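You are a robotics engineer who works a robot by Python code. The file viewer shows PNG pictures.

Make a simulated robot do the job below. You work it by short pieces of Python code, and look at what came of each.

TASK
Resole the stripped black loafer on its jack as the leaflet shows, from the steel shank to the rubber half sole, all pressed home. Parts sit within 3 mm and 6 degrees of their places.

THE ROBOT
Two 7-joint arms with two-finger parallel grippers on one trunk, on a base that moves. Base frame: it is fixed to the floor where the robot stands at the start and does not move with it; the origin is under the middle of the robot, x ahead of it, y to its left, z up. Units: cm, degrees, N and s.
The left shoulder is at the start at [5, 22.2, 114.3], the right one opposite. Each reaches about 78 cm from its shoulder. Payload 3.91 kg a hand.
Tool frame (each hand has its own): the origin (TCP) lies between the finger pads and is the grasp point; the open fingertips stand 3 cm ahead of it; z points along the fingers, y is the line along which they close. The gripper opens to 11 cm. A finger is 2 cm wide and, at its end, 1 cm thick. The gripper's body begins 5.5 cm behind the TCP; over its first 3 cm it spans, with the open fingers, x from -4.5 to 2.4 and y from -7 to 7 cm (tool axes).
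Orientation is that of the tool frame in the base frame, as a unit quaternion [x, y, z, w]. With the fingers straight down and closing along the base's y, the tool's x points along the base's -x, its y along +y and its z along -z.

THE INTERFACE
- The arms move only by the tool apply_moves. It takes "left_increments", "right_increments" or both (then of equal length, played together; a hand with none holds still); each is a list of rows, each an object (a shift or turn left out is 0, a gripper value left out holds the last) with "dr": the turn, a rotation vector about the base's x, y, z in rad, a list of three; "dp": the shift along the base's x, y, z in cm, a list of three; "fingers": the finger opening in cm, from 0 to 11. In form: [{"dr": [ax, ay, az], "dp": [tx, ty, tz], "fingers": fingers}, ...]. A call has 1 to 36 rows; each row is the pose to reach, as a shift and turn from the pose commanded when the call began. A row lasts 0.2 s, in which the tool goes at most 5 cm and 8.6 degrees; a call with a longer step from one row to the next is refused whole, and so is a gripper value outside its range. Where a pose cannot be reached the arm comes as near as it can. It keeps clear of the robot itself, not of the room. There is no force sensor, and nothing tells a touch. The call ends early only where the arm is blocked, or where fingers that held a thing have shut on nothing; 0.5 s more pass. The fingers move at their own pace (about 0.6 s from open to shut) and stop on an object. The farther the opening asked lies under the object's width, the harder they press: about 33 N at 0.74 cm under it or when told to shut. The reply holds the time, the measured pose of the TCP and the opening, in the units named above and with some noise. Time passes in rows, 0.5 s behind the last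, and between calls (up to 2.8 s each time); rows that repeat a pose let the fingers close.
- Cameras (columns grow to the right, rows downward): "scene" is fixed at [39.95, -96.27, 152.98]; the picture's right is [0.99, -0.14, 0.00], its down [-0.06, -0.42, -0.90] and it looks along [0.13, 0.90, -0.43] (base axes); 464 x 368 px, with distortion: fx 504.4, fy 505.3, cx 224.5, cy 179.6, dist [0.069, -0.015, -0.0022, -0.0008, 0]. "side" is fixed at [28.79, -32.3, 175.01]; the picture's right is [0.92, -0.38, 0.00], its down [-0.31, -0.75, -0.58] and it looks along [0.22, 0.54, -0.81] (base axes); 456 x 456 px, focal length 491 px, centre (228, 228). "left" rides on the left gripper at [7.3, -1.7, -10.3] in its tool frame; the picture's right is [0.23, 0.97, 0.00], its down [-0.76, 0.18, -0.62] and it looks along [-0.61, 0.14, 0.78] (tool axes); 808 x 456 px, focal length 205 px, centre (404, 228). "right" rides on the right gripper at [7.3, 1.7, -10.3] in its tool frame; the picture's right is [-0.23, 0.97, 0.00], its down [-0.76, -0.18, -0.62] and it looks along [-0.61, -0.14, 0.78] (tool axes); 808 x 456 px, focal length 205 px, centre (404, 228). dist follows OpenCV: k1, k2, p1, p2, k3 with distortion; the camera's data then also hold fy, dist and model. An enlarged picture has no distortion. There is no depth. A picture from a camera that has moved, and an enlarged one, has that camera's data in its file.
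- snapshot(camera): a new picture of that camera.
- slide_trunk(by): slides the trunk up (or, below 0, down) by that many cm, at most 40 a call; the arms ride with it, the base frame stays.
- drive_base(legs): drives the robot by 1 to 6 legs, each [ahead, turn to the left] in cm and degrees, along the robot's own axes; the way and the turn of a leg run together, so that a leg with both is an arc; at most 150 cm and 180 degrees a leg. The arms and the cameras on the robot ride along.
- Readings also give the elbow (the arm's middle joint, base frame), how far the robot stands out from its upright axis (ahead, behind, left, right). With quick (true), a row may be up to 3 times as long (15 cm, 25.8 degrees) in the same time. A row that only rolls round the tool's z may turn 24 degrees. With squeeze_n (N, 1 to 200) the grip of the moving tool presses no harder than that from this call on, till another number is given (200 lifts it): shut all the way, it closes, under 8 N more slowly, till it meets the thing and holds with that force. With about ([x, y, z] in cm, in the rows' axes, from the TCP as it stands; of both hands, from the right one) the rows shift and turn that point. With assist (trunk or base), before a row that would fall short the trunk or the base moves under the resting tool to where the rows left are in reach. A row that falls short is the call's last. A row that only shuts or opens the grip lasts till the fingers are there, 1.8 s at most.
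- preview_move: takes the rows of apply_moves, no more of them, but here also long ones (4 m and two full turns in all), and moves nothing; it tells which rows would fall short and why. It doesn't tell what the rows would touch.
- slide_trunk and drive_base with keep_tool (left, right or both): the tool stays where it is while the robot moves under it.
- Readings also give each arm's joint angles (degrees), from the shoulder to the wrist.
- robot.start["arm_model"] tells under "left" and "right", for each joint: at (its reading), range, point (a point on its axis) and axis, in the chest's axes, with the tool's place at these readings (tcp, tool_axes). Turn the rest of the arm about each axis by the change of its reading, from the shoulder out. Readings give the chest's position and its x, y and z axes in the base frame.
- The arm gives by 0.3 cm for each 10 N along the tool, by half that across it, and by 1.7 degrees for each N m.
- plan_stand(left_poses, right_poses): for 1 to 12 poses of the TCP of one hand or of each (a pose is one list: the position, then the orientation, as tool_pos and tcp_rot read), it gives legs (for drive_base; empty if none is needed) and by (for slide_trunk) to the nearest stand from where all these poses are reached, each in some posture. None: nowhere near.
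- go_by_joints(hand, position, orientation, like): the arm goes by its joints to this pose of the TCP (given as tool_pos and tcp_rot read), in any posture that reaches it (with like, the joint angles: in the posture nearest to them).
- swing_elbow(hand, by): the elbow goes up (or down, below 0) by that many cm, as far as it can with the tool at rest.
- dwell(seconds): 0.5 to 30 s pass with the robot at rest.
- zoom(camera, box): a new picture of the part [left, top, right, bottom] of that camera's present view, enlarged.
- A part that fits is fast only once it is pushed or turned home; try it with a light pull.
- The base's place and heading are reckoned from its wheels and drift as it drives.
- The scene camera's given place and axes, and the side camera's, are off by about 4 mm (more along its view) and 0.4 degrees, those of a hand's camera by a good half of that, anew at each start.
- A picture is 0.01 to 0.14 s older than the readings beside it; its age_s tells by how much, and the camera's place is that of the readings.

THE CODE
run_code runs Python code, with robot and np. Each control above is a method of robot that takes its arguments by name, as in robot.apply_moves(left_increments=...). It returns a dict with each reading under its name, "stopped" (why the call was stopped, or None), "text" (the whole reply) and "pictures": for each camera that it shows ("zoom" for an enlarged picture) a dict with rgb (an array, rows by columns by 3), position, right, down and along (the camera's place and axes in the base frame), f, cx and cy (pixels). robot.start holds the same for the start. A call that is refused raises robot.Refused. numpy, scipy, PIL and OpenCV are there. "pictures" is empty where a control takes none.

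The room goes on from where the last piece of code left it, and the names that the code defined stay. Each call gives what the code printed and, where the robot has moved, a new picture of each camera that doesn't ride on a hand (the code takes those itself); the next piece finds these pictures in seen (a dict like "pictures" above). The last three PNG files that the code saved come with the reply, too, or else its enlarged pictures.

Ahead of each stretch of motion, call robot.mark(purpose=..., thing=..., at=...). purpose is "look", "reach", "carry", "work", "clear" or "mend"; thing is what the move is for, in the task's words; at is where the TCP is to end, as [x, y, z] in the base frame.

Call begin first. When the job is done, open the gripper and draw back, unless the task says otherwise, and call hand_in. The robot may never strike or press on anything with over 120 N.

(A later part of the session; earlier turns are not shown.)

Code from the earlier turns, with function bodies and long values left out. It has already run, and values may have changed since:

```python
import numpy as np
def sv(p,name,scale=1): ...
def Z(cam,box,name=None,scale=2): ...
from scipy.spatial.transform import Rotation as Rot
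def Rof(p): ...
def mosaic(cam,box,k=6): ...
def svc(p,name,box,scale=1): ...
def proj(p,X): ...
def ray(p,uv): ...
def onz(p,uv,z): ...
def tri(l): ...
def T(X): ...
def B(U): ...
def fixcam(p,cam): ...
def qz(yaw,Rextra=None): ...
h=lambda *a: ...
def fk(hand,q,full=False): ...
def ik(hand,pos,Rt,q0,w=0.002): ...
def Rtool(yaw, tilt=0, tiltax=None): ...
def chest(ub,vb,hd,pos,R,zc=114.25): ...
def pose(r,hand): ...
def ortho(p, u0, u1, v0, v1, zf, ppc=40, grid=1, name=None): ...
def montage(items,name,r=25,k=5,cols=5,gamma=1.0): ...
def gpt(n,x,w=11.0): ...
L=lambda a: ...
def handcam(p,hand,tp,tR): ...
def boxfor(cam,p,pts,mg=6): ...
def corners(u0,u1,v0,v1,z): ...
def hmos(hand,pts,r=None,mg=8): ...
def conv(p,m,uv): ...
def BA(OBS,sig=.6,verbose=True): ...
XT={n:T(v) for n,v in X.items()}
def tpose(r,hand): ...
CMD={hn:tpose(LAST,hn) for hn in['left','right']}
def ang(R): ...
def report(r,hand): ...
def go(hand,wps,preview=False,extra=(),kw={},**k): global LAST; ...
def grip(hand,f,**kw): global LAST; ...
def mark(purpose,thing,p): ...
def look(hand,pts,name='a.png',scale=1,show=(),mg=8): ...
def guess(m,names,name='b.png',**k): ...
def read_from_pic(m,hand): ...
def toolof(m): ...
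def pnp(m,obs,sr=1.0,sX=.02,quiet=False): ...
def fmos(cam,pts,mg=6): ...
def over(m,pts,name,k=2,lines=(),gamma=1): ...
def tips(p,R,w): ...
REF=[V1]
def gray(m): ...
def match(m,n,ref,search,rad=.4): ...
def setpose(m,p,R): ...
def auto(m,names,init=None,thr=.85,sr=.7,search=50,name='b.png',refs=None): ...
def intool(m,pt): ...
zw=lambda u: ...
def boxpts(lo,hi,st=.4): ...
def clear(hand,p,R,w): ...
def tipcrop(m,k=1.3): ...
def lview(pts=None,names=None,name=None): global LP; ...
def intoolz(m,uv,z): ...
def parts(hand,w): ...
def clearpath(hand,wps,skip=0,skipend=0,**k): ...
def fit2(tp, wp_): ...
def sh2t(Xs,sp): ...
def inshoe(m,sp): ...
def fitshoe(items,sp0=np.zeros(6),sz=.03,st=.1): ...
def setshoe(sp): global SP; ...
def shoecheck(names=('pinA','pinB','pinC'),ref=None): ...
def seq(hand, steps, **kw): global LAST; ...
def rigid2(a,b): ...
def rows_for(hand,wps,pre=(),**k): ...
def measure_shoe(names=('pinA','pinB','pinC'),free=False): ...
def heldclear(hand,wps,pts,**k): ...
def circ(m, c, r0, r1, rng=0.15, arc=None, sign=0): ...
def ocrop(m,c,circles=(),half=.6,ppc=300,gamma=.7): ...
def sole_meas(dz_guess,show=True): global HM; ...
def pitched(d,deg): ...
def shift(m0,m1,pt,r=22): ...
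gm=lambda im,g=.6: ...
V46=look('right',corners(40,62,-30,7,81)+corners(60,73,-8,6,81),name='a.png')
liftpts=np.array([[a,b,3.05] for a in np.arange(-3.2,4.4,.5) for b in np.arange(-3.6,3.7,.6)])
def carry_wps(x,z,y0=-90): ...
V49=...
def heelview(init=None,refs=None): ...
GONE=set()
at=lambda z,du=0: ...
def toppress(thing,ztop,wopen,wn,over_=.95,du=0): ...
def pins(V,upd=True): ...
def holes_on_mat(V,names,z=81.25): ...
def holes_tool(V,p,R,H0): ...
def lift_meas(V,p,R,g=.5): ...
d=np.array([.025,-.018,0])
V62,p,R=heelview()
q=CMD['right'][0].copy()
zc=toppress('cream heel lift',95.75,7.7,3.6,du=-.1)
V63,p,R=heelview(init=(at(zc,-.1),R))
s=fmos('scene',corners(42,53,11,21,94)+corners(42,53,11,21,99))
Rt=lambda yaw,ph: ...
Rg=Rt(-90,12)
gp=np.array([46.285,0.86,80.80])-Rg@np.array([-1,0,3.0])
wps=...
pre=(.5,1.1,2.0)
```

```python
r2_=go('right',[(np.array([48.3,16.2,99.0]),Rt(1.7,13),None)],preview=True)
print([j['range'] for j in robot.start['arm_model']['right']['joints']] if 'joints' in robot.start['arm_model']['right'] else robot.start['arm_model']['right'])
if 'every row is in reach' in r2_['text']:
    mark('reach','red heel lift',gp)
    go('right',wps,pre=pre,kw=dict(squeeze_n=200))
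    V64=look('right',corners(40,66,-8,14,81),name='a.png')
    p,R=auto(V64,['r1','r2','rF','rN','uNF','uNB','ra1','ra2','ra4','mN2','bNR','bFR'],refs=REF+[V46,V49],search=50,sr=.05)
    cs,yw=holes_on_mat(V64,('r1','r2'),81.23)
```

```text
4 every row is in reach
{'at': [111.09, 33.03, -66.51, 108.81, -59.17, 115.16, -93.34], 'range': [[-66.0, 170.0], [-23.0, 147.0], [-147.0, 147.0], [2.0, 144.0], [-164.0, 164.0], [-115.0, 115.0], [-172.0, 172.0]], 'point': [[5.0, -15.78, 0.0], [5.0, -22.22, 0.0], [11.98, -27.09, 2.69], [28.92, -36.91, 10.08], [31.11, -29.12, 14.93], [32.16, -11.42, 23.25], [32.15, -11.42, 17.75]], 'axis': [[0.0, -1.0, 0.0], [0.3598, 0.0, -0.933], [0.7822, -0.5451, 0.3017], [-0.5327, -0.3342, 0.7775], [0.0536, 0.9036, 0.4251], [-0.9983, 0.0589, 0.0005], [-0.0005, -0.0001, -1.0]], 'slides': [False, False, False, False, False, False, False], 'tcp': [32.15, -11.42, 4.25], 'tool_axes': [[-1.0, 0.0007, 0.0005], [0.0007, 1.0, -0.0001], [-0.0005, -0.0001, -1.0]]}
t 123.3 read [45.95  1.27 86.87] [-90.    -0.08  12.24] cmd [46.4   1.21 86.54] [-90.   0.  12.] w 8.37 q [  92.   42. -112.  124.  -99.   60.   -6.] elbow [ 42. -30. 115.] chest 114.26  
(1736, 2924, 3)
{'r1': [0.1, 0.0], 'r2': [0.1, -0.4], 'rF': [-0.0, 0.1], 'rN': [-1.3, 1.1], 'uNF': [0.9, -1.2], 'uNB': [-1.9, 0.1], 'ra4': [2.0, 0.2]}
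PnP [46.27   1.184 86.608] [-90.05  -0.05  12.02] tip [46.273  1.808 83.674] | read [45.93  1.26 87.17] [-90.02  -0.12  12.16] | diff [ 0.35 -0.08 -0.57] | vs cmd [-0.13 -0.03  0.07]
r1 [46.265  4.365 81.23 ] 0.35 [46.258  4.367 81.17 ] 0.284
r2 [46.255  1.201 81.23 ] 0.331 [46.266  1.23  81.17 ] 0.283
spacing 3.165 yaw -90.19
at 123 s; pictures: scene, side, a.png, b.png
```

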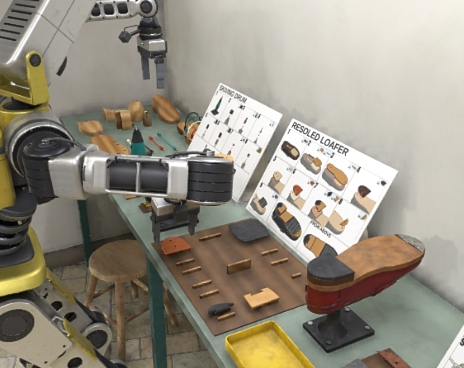

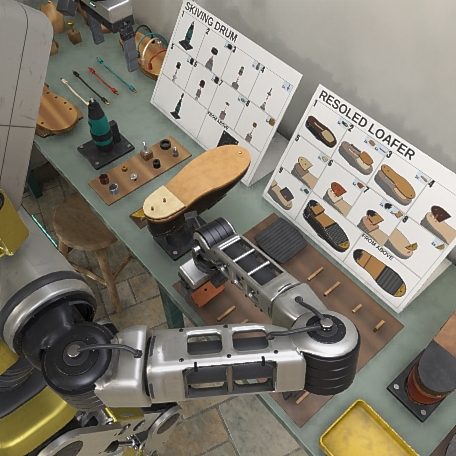

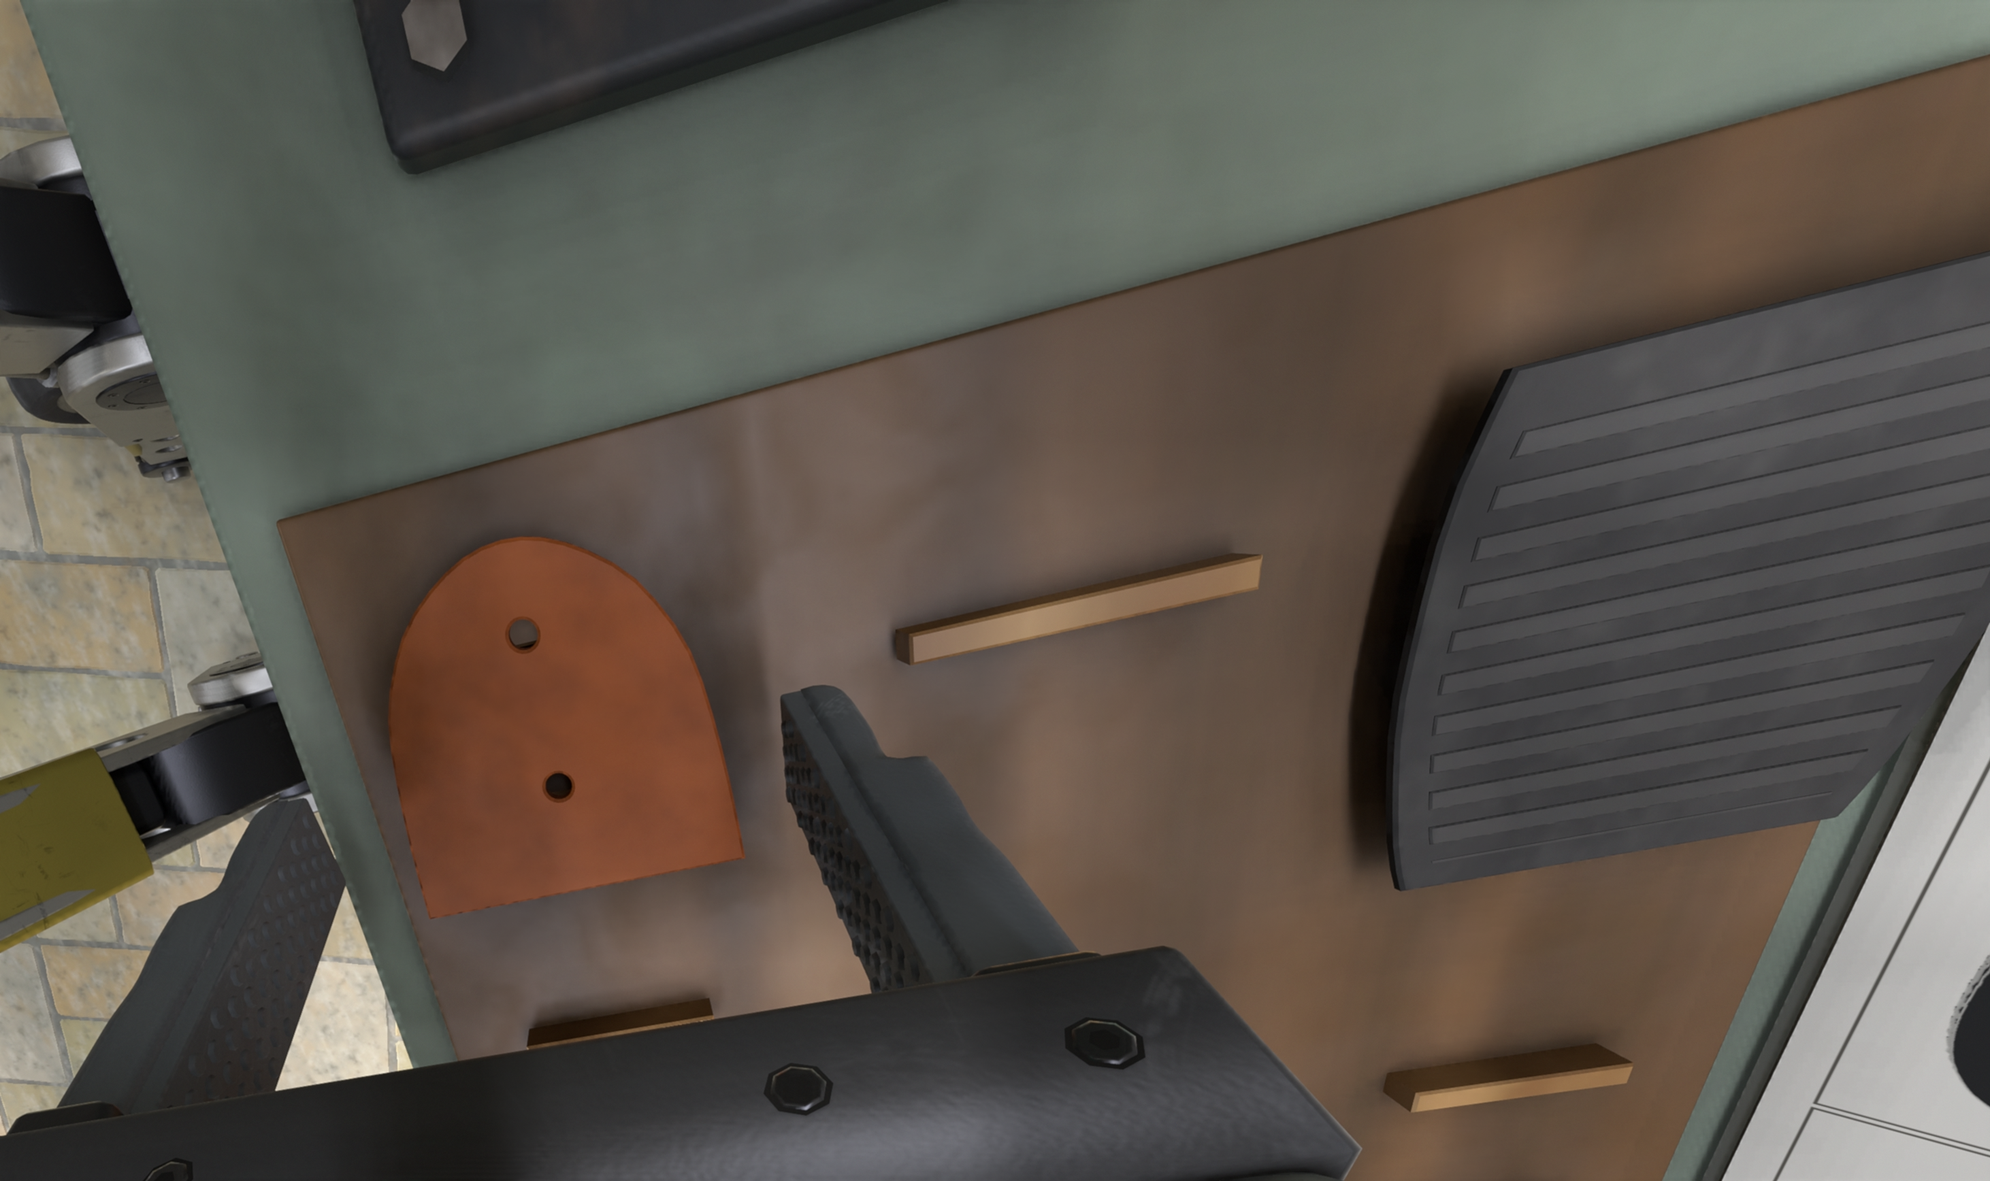

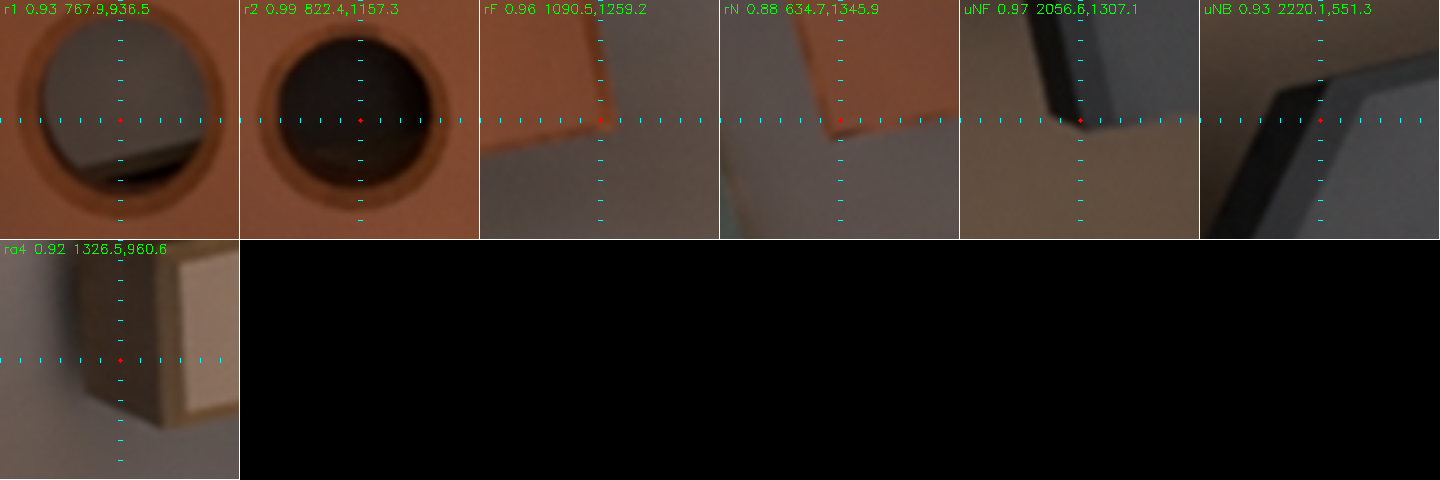

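```python
CMD['right']=(p,R)
k=2924/1990
for n,uv,z in [('rc1',(279,522),79.85),('rc2',(1258,570),80.8),('rc3',(1410,1100),80.8),('rc4',(410,170),79.7)]:
    XT[n]=T(onz(V64,np.array(uv,float)*k,z));V64['obs'][n]=0
for n in V64['obs']: V64['obs'][n]=proj(V64,B(XT[n]))
g=np.array([46.265,1.21,83.88])
go('right',[(g+[-.06,0,0],Rt(-90,12),7.8)],v=3)
V65=look('right',corners(40,68,-8,14,81),name=None)
p,R=auto(V65,list(V64['obs']),refs=[V64],search=30,sr=.1,name=None)
s=fmos('scene',corners(41,52,-3,7,81)+corners(41,52,-3,7,84));over(s,[],'c.png',3,gamma=.7)
print(p+R@np.array([-1,0,3.]))
```

```text
t 124.3 read [45.98  1.16 84.09] [-90.    -0.08  12.24] cmd [46.2   1.21 83.88] [-90.   0.  12.] w 7.77 q [  90.   40. -115.  122. -103.   57.   -5.] elbow [ 42. -29. 113.] chest 114.3  
(1844, 3436, 3)
{'r1': [0.2, -0.1], 'r2': [0.0, 0.1], 'uNF': [-1.2, -0.1], 'uNB': [-0.8, -0.3], 'ra4': [-0.1, -0.1], 'rc1': [0.0, 0.5], 'rc2': [1.0, -0.0], 'rc3': [0.7, 0.5], 'rc4': [0.0, -0.4]}
PnP [46.187  1.155 83.786] [-90.04  -0.04  12.09] tip [46.189  1.783 80.852] | read [45.89  1.29 84.18] [-89.98  -0.1   12.18] | diff [ 0.3  -0.13 -0.4 ] | vs cmd [-0.02 -0.06 -0.09]
[46.1882381   0.80517526 80.64280738]
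at 124 s; pictures: scene, side, c.png
```

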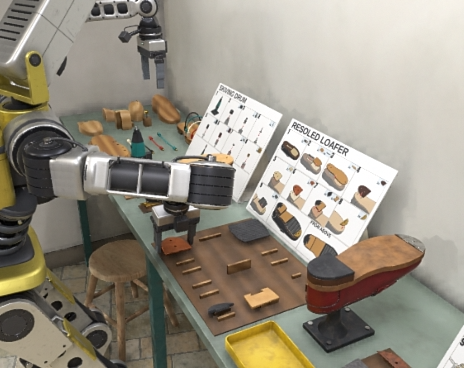

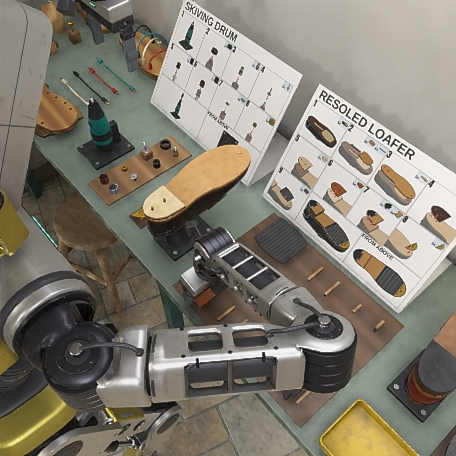

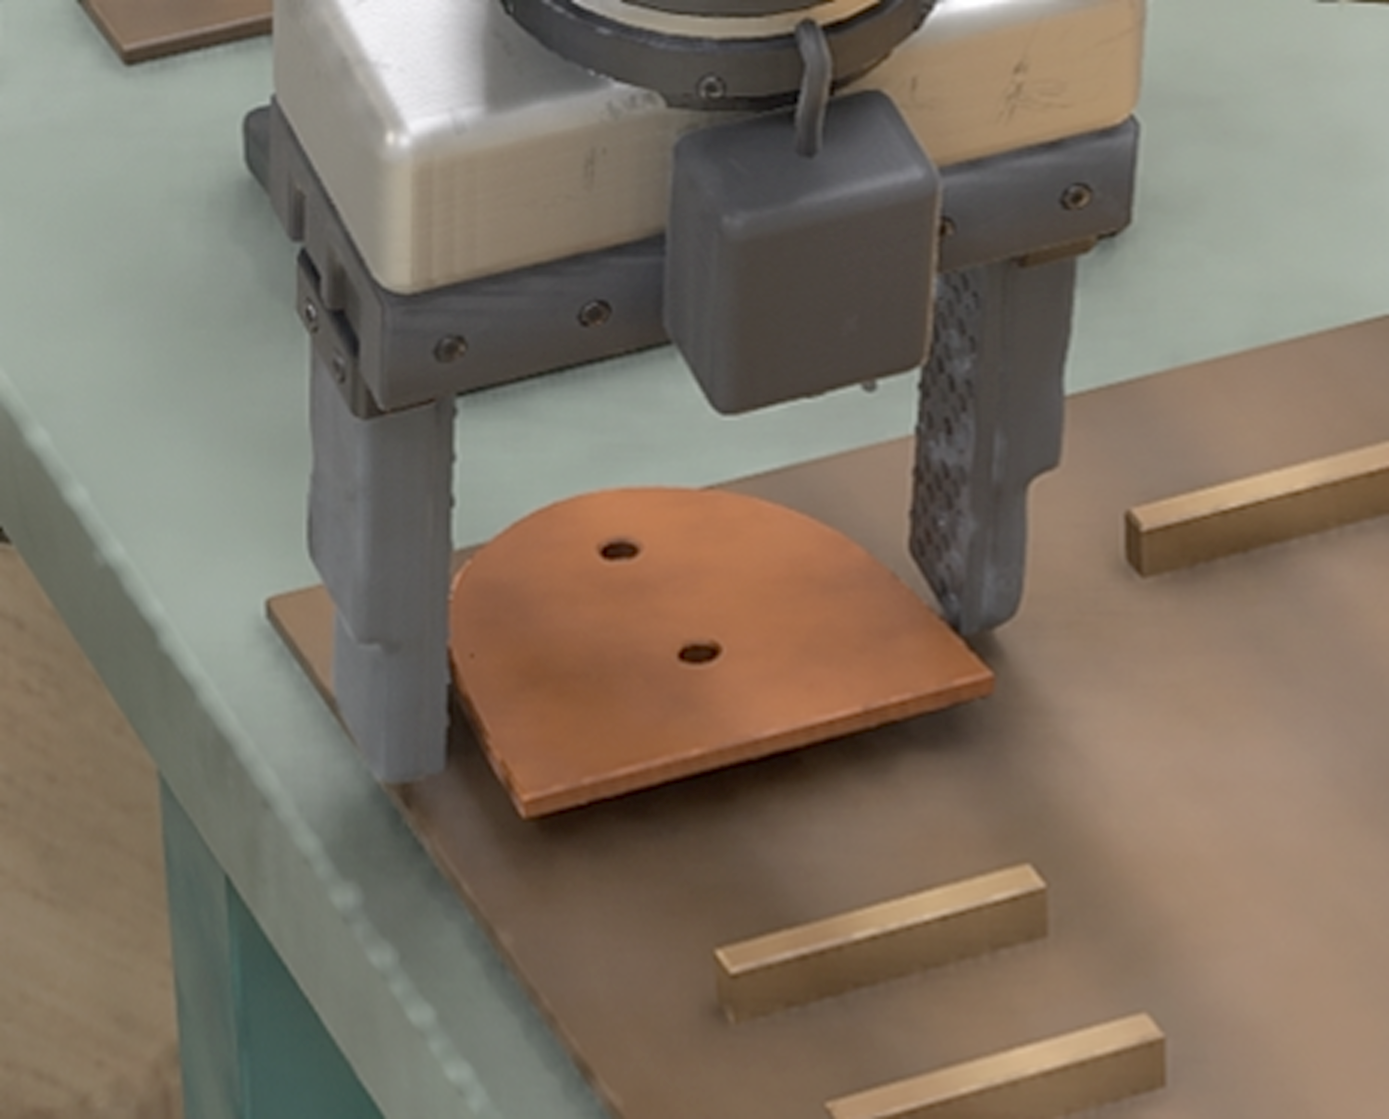

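```python
CMD['right']=(p,R)
g=p+[.06,0,.1]
seq('right',[(g,0),(g,0)],squeeze_n=10)
V66=look('right',corners(40,68,-8,14,81),name='a.png')
p,R=auto(V66,['uNF','uNB','ra4','rc1','rc2','rc3','rc4'],refs=[V65],search=30,sr=.1,name=None)
HT=holes_tool(V66,p,R,[R.T@(np.r_[XT[n][:2],81.25]-p) for n in('r1','r2')]);RG=R
print(p+R@np.array([-1,0,3.]))
```

```text
t 125.2 read [46.14  1.34 84.26] [-90.    -0.08  12.24] cmd [46.25  1.15 83.89] [-90.04  -0.04  12.09] w 6.92 q [  90.   40. -114.  122. -103.   57.   -5.] elbow [ 42. -29. 113.] chest 114.29  
(1846, 3426, 3)
{'uNF': [0.0, -0.1], 'uNB': [-0.1, -0.1], 'ra4': [0.3, -0.0], 'rc1': [0.0, -0.0], 'rc2': [0.1, 0.1], 'rc3': [-0.1, -0.0], 'rc4': [-0.3, 0.1]}
PnP [46.301  1.183 83.874] [-90.05  -0.07  12.08] tip [46.305  1.811 80.941] | read [46.09  1.35 84.21] [-89.96  -0.04  12.29] | diff [ 0.22 -0.16 -0.34] | vs cmd [ 0.05  0.03 -0.01]
[ 2.61  -0.003  3.242] 0.299
[-0.479 -0.004  2.581] 0.283
spacing 3.158795992661206
[46.30385817  0.83278753 80.73152655]
at 125 s; pictures: scene, side, a.png
```

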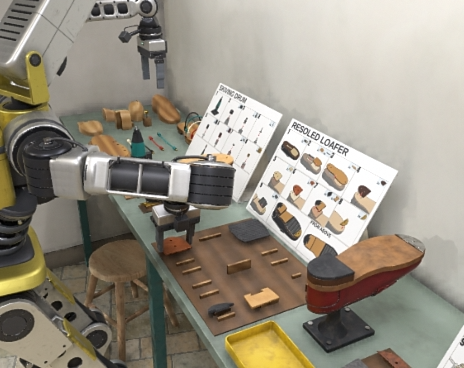

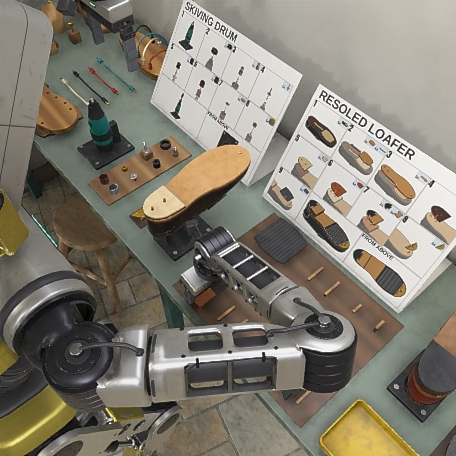

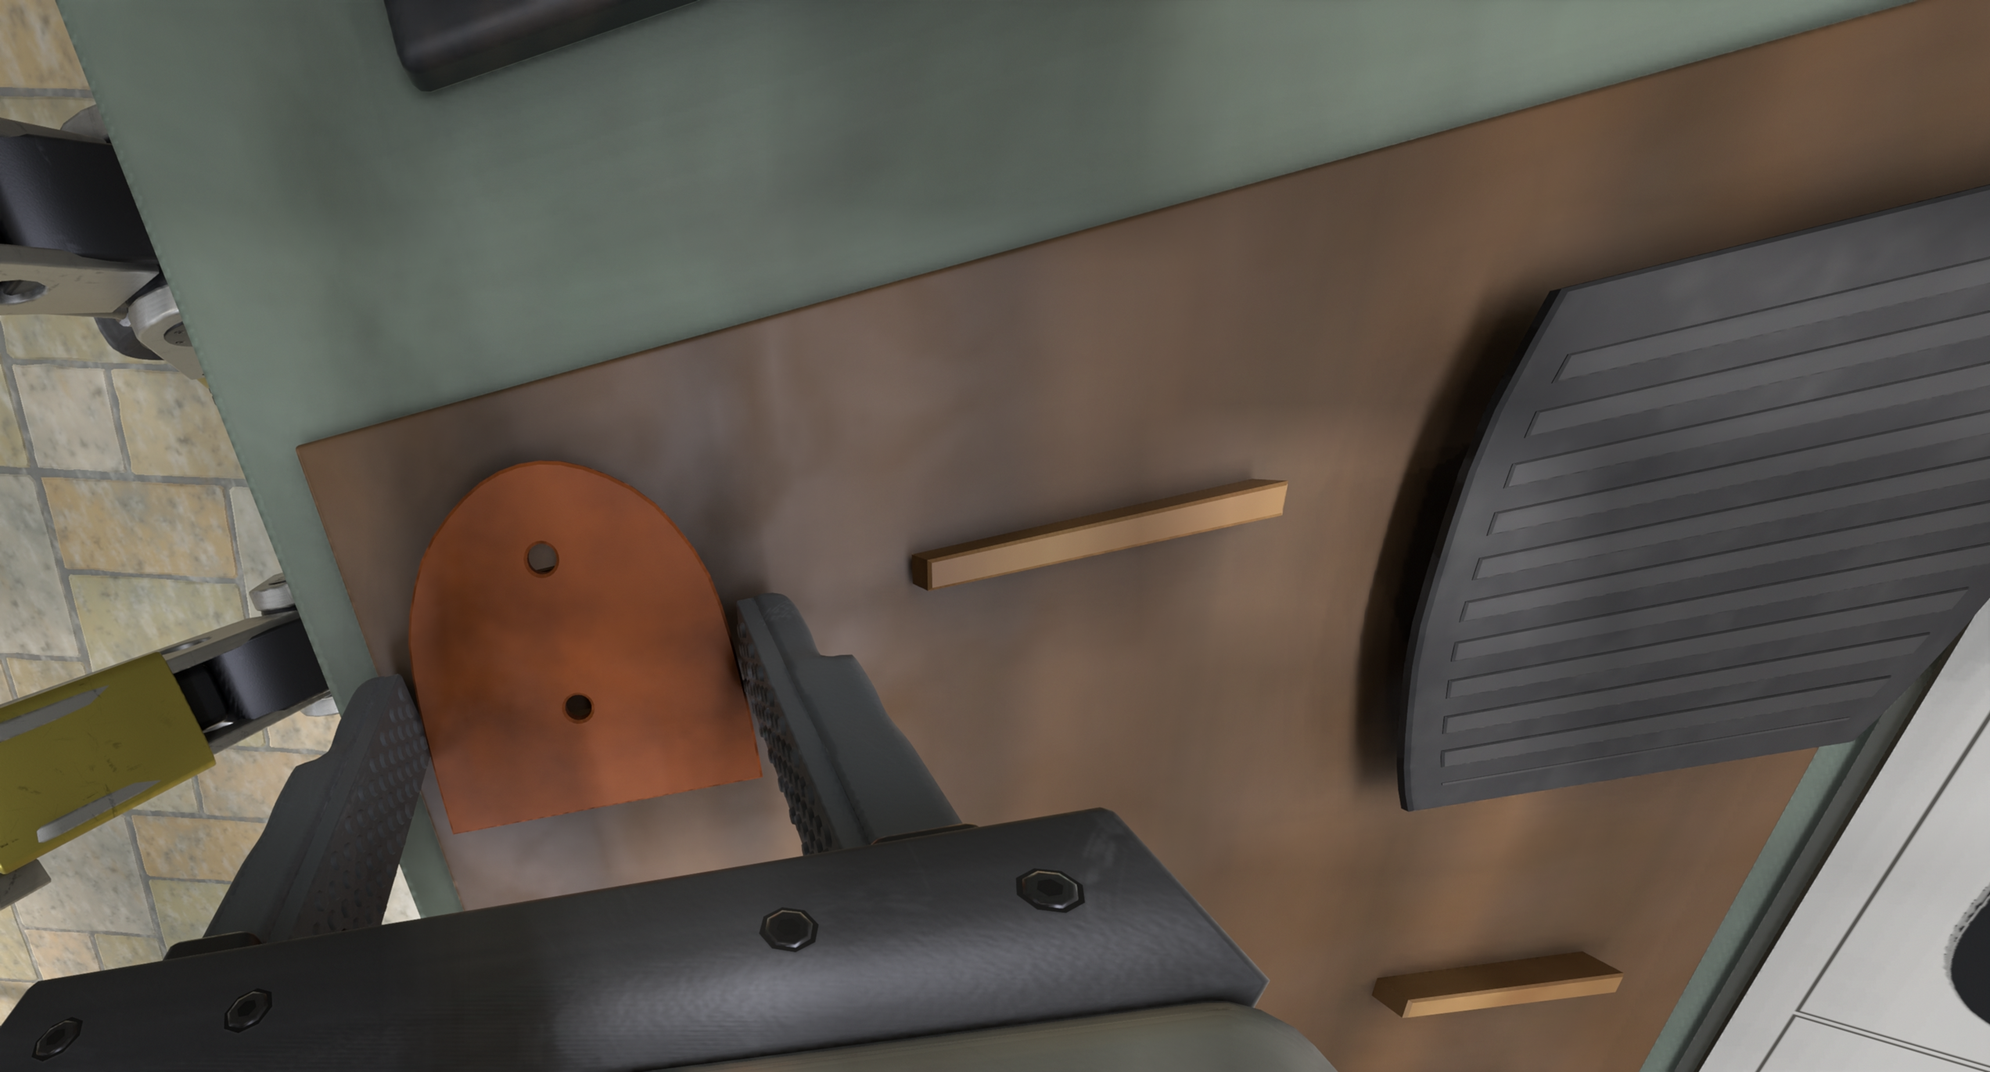

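```python
CMD['right']=(p,R)
HT[0]=HT[1]+(HT[0]-HT[1])*3.125/np.linalg.norm(HT[0]-HT[1])
Rz=lambda a:Rot.from_euler('z',a,degrees=True).as_matrix()
hd=lambda d:np.degrees(np.arctan2(d[1],d[0]))
dl=hd(XT['pinB']-XT['pinA'])-hd(RG@(HT[1]-HT[0]));Rp=Rz(dl)@RG
tp=(XT['pinA']+XT['pinB'])/2+[0,0,.95]-Rp@HT.mean(0);print(tp,dl)
ta=tp-[0,.12,0]
wps=[(p+[0,-.3,9.5],Rz(3)@RG,None),(np.array([47.2,4.5,101.3]),Rz(42)@RG,None),(np.array([ta[0],ta[1]-.8,102.0]),Rz(dl-1)@RG,None),(ta,Rp,None)]
lp=(liftpts-[0,0,3.05])@Rot.from_euler('y',-12,degrees=True).as_matrix().T+[0,0,3.1]
clearpath('right',wps,pre=(.3,));heldclear('right',wps,lp,pre=(.3,))
r=go('right',wps,preview=True,pre=(.3,))
GONE|={'r1','r2','rF','rN'}
if 'every row is in reach' in r['text']:
    mark('carry','red heel lift',tp-[0,0,1.35])
    go('right',wps,pre=(.3,))
    V67,p,R=heelview();sv(V67,'b.png',1)
    H,e=lift_meas(V67,p,R)
```

```text
[ 48.33417698  16.20524436 100.12837549] 92.07928987415202
{'body': 8.36, 'blk': 8.82, 'cam': 3.85, 'carr': 7.36, 'wrist': 10.57} fingers [11.  10.8 10.3  9.8  9.2  8.   6.8  5.6  4.6  3.6  2.3  1.7  1.7  1.8  1.9  1.7  0.7  0.2]
held [9.5 8.9 7.4 6.5 5.9 4.9 4.  3.2 2.6 2.2 1.8 1.8 1.9 2.  2.1 1.9 0.9 0.4] umax 51.7
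18 every row is in reach
t 129.2 read [ 48.17  16.32 100.52] [ 1.98 12.24 -0.45] cmd [ 48.33  16.09 100.13] [ 2.06 12.08 -0.38] w 6.89 q [100.   5. -92.  88. -68.  91. -98.] elbow [ 47. -12. 119.] chest 114.25  
(1185, 1603, 3)
{'eH': [-0.2, -0.2], 'eN': [-0.1, -0.6], 'eF': [0.5, 1.2], 'uNB': [-0.2, -0.2], 'pm1': [-0.1, 0.1], 'pm2': [0.0, 0.3], 'pm4': [0.2, -0.1], 'ra1': [-0.7, 0.1], 'ra2': [-0.0, -0.2], 'ra3': [0.2, -0.2], 'mN2': [1.1, 1.7], 'er1': [-0.2, -0.6], 'er2': [-0.1, -0.3]}
PnP [ 48.412  16.182 100.206] [ 1.87 12.28 -0.41] tip [47.774 16.161 97.274] | read [ 48.28  16.34 100.69] [ 1.91 12.16 -0.42] | diff [ 0.13 -0.16 -0.48] | vs cmd [0.08 0.1  0.08]
[ 2.586 -0.015  3.237] 0.283
[-0.479 -0.001  2.581] 0.287
spacing 3.1345031173970876
pinA d [ 0.009 -0.012  0.002] hole-pin [ 0.062 -0.028  1.038]
pinB d [-0.     0.003 -0.   ] hole-pin [ 0.066 -0.023  1.028]
at 129 s; pictures: scene, side, b.png, a.png
```

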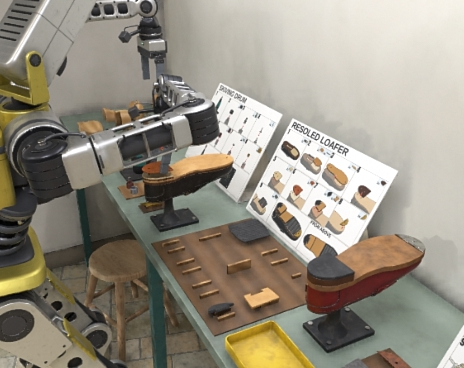

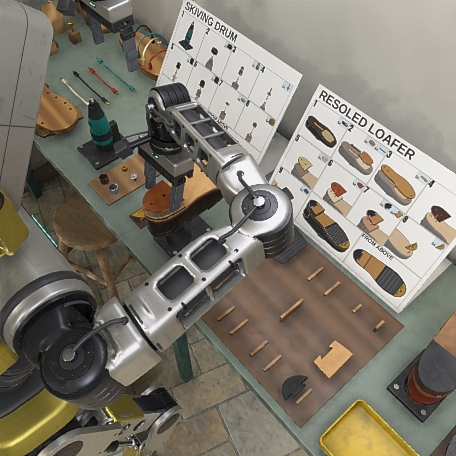

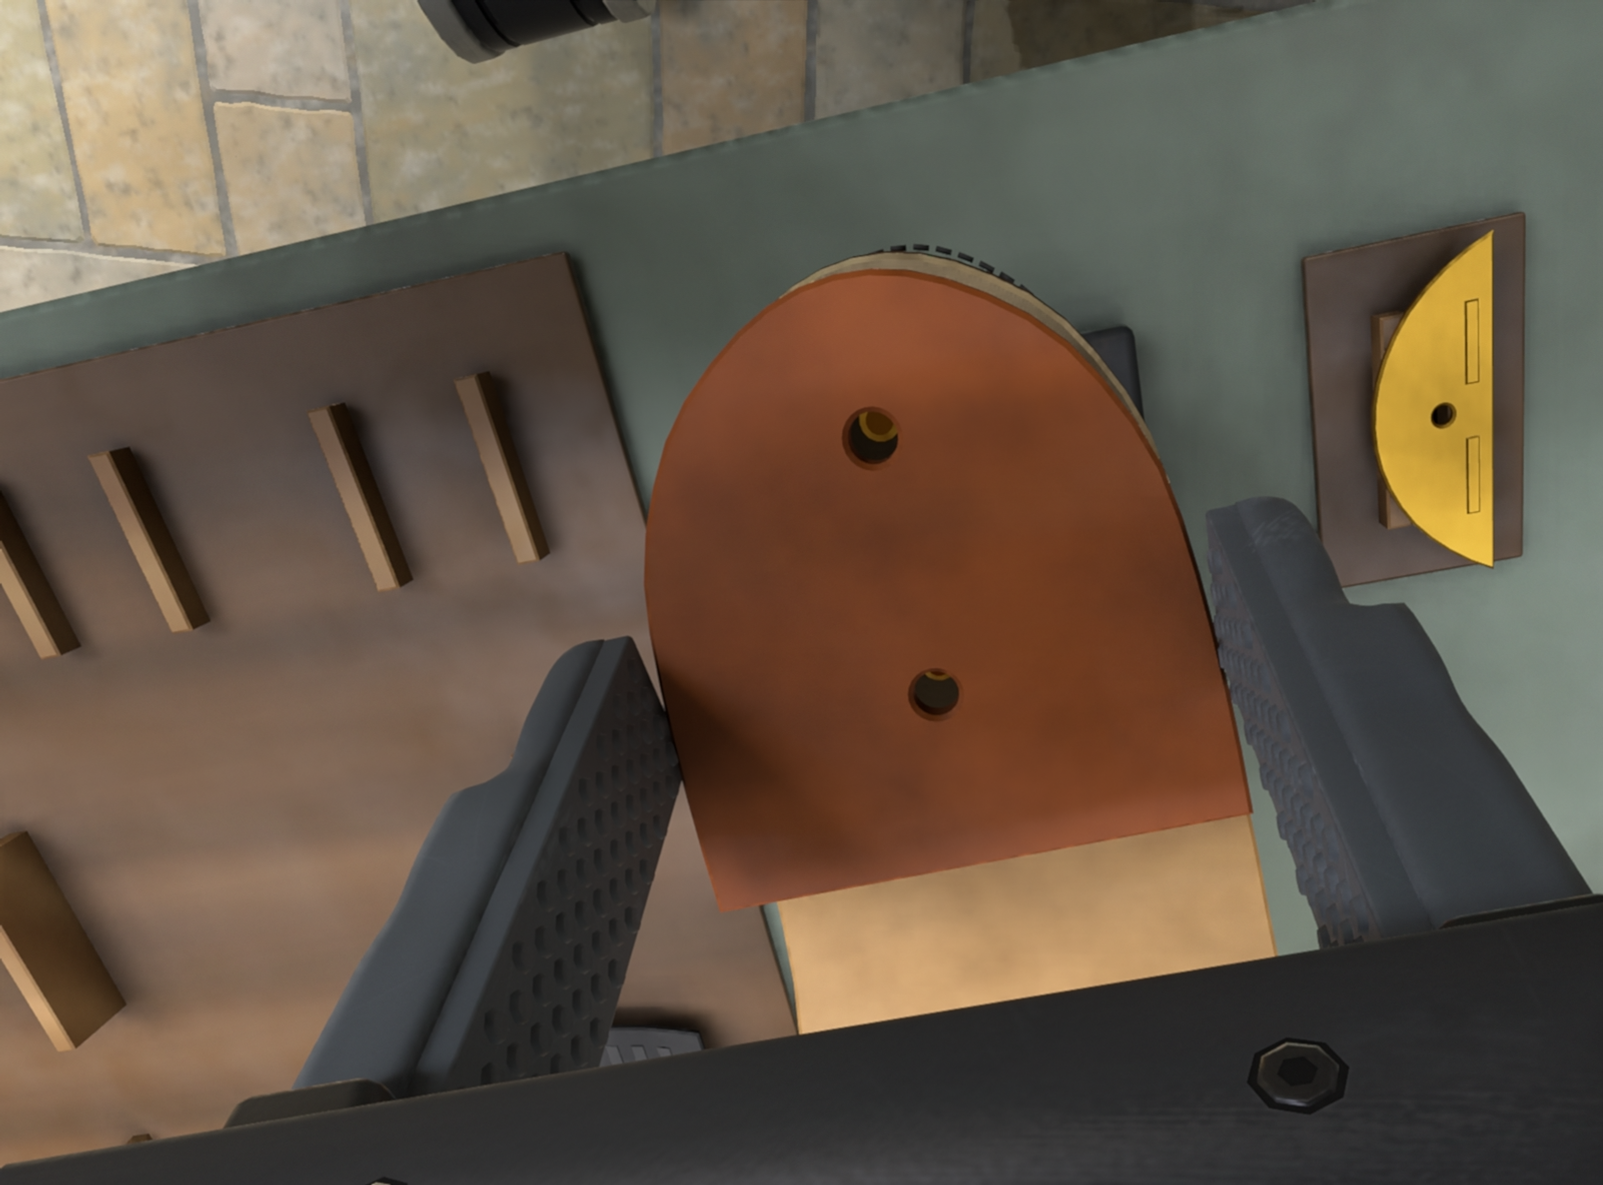

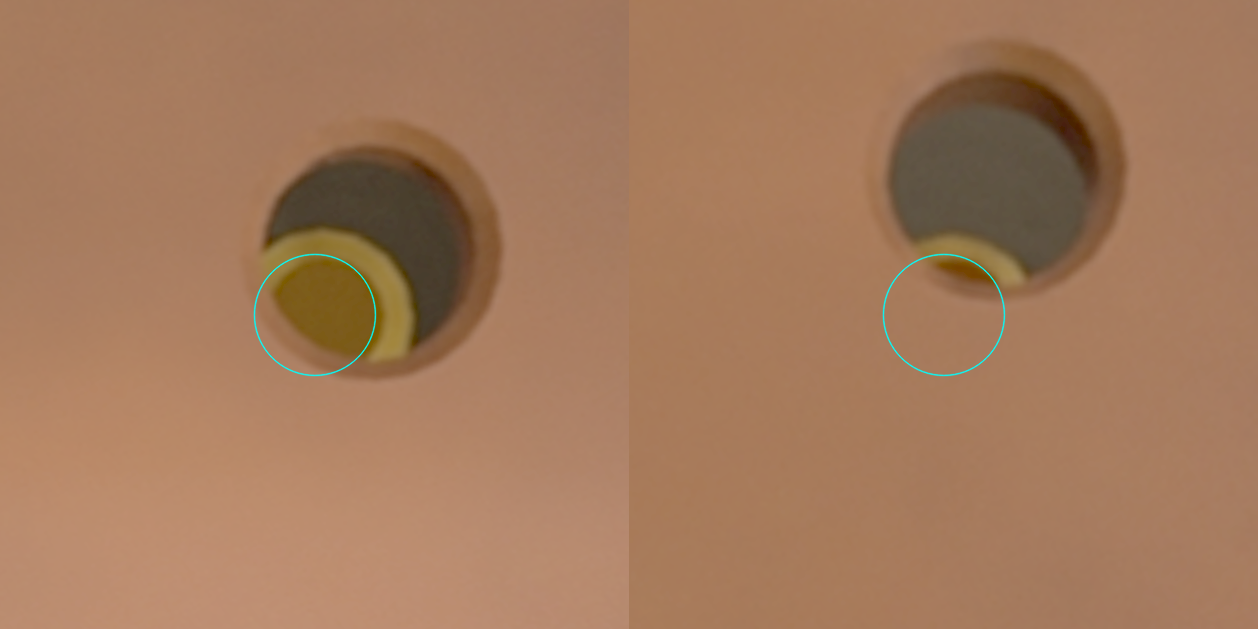

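```python
CMD['right']=(p,R);HT=H
PA,PB=XT['pinA'].copy(),XT['pinB'].copy()
for n in('pinA','pinB'): XT[n]=XT[n]+[-.008,-.02,0]
d=np.array([-.08,.005,-.47])
seq('right',[(p+d*.5,None),(p+d,None)])
V68,p,R=heelview()
H,e=lift_meas(V68,p,R)
```

```text
t 129.8 read [ 47.96  16.25 100.02] [ 2.34 12.13 -0.5 ] cmd [48.33 16.19 99.74] [ 1.87 12.28 -0.41] w 6.89 q [ 99.   5. -92.  88. -69.  90. -98.] elbow [ 47. -12. 119.] chest 114.25  
(1182, 1628, 3)
{'eH': [-0.0, -0.2], 'eN': [0.0, -0.6], 'eF': [0.7, 1.0], 'uNB': [-2.3, -1.7], 'pm1': [0.2, 0.4], 'pm2': [0.1, 0.4], 'pm4': [-0.1, -0.2], 'ra1': [-0.4, 1.0], 'ra2': [-0.1, -0.2], 'ra3': [-0.1, -0.2], 'mN2': [1.7, 2.2], 'er1': [-0.3, -0.8], 'er2': [-0.0, -0.3]}
PnP [48.319 16.24  99.74 ] [ 1.99 12.25 -0.42] tip [47.682 16.219 96.808] | read [ 48.07  16.34 100.17] [ 2.29 12.14 -0.45] | diff [ 0.25 -0.1  -0.43] | vs cmd [-0.01  0.05  0.  ]
[ 2.589 -0.015  3.238] 0.284
[-0.479 -0.001  2.581] 0.287
spacing 3.1375008941690337
pinA d [0.003 0.    0.001] hole-pin [-0.025  0.044  0.571]
pinB d [-0. -0.  0.] hole-pin [-0.018  0.055  0.563]
at 130 s; pictures: scene, side, a.png
```

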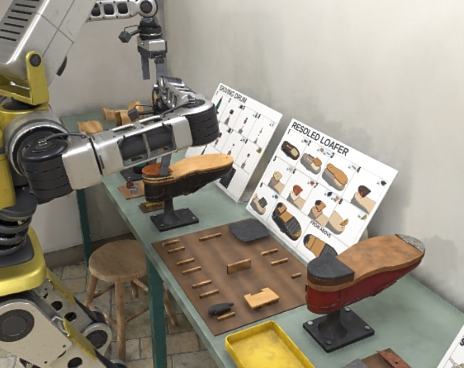

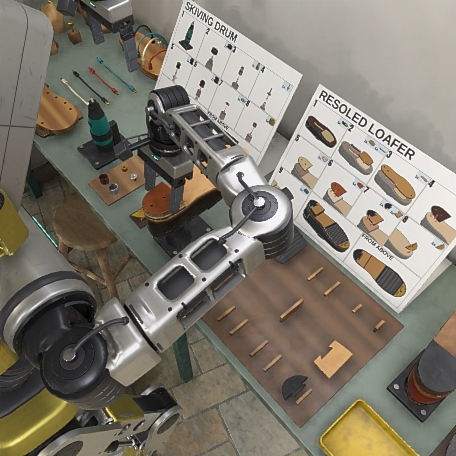

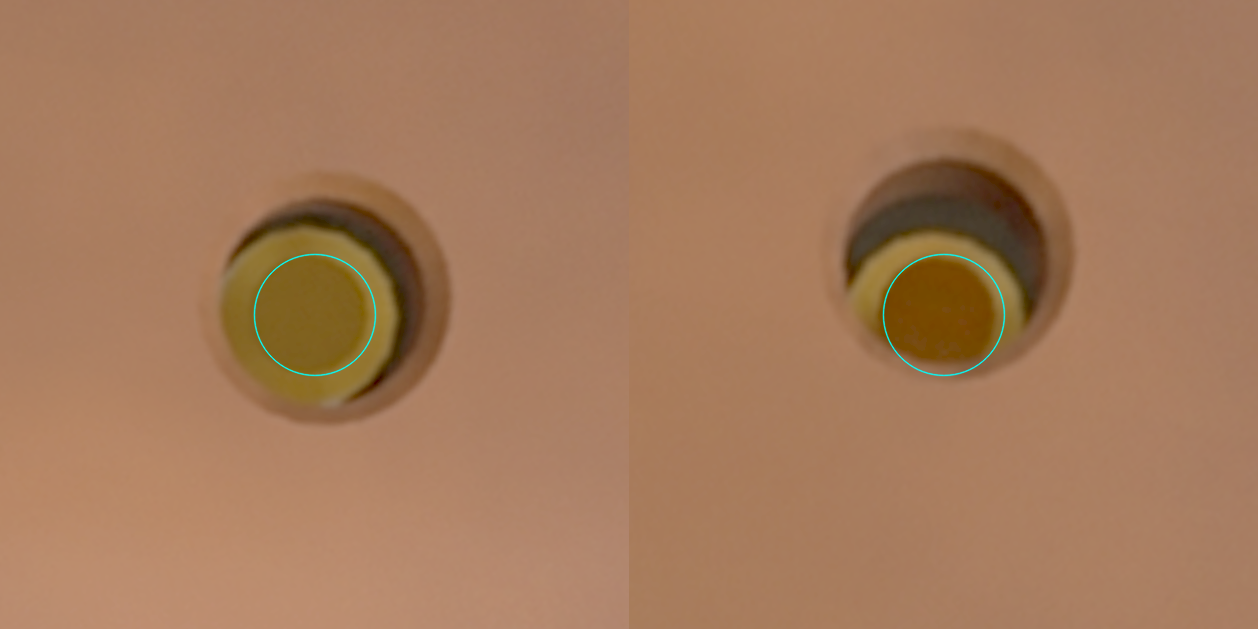

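```python
CMD['right']=(p,R);XT['pinA'],XT['pinB']=PA,PB;d=np.array([.015,-.03,0])
seq('right',[(p+d+[0,0,-.1],None),(p+d+[0,0,-.26],None),(p+d+[0,0,-.48],None)])
V69,p,R=heelview()
H,e=lift_meas(V69,p,R)
s=fmos('scene',corners(42,53,11,21,94)+corners(42,53,11,21,99));over(s,[],'c.png',3,gamma=.6)
```

```text
t 130.8 read [48.01 16.31 99.53] [ 2.34 12.13 -0.5 ] cmd [48.33 16.21 99.26] [ 1.99 12.25 -0.42] w 6.89 q [ 99.   5. -93.  89. -69.  90. -98.] elbow [ 47. -12. 118.] chest 114.25  
(1197, 1652, 3)
{'eH': [-0.1, -0.2], 'eN': [-0.1, -0.8], 'eF': [0.6, 0.9], 'pm1': [-0.0, 0.8], 'pm2': [0.4, 0.1], 'pm4': [0.1, -0.3], 'ra1': [-1.0, 0.1], 'ra2': [0.1, -0.4], 'ra3': [-0.0, -0.4], 'mN2': [1.0, 2.2], 'er1': [-0.6, -0.1], 'er2': [-0.3, -0.5]}
PnP [48.415 16.194 99.285] [ 2.27 12.37 -0.43] tip [47.772 16.172 96.355] | read [48.12 16.33 99.65] [ 2.36 12.29 -0.44] | diff [ 0.3  -0.14 -0.37] | vs cmd [ 0.08 -0.02  0.03]
[ 2.589 -0.018  3.238] 0.287
[-0.479 -0.004  2.581] 0.287
spacing 3.1375002964187613
pinA d [ 0.003 -0.003  0.001] hole-pin [ 0.058 -0.038  0.122]
pinB d [ 0.    -0.003  0.   ] hole-pin [ 0.065 -0.012  0.108]
at 131 s; pictures: scene, side, a.png, c.png
```

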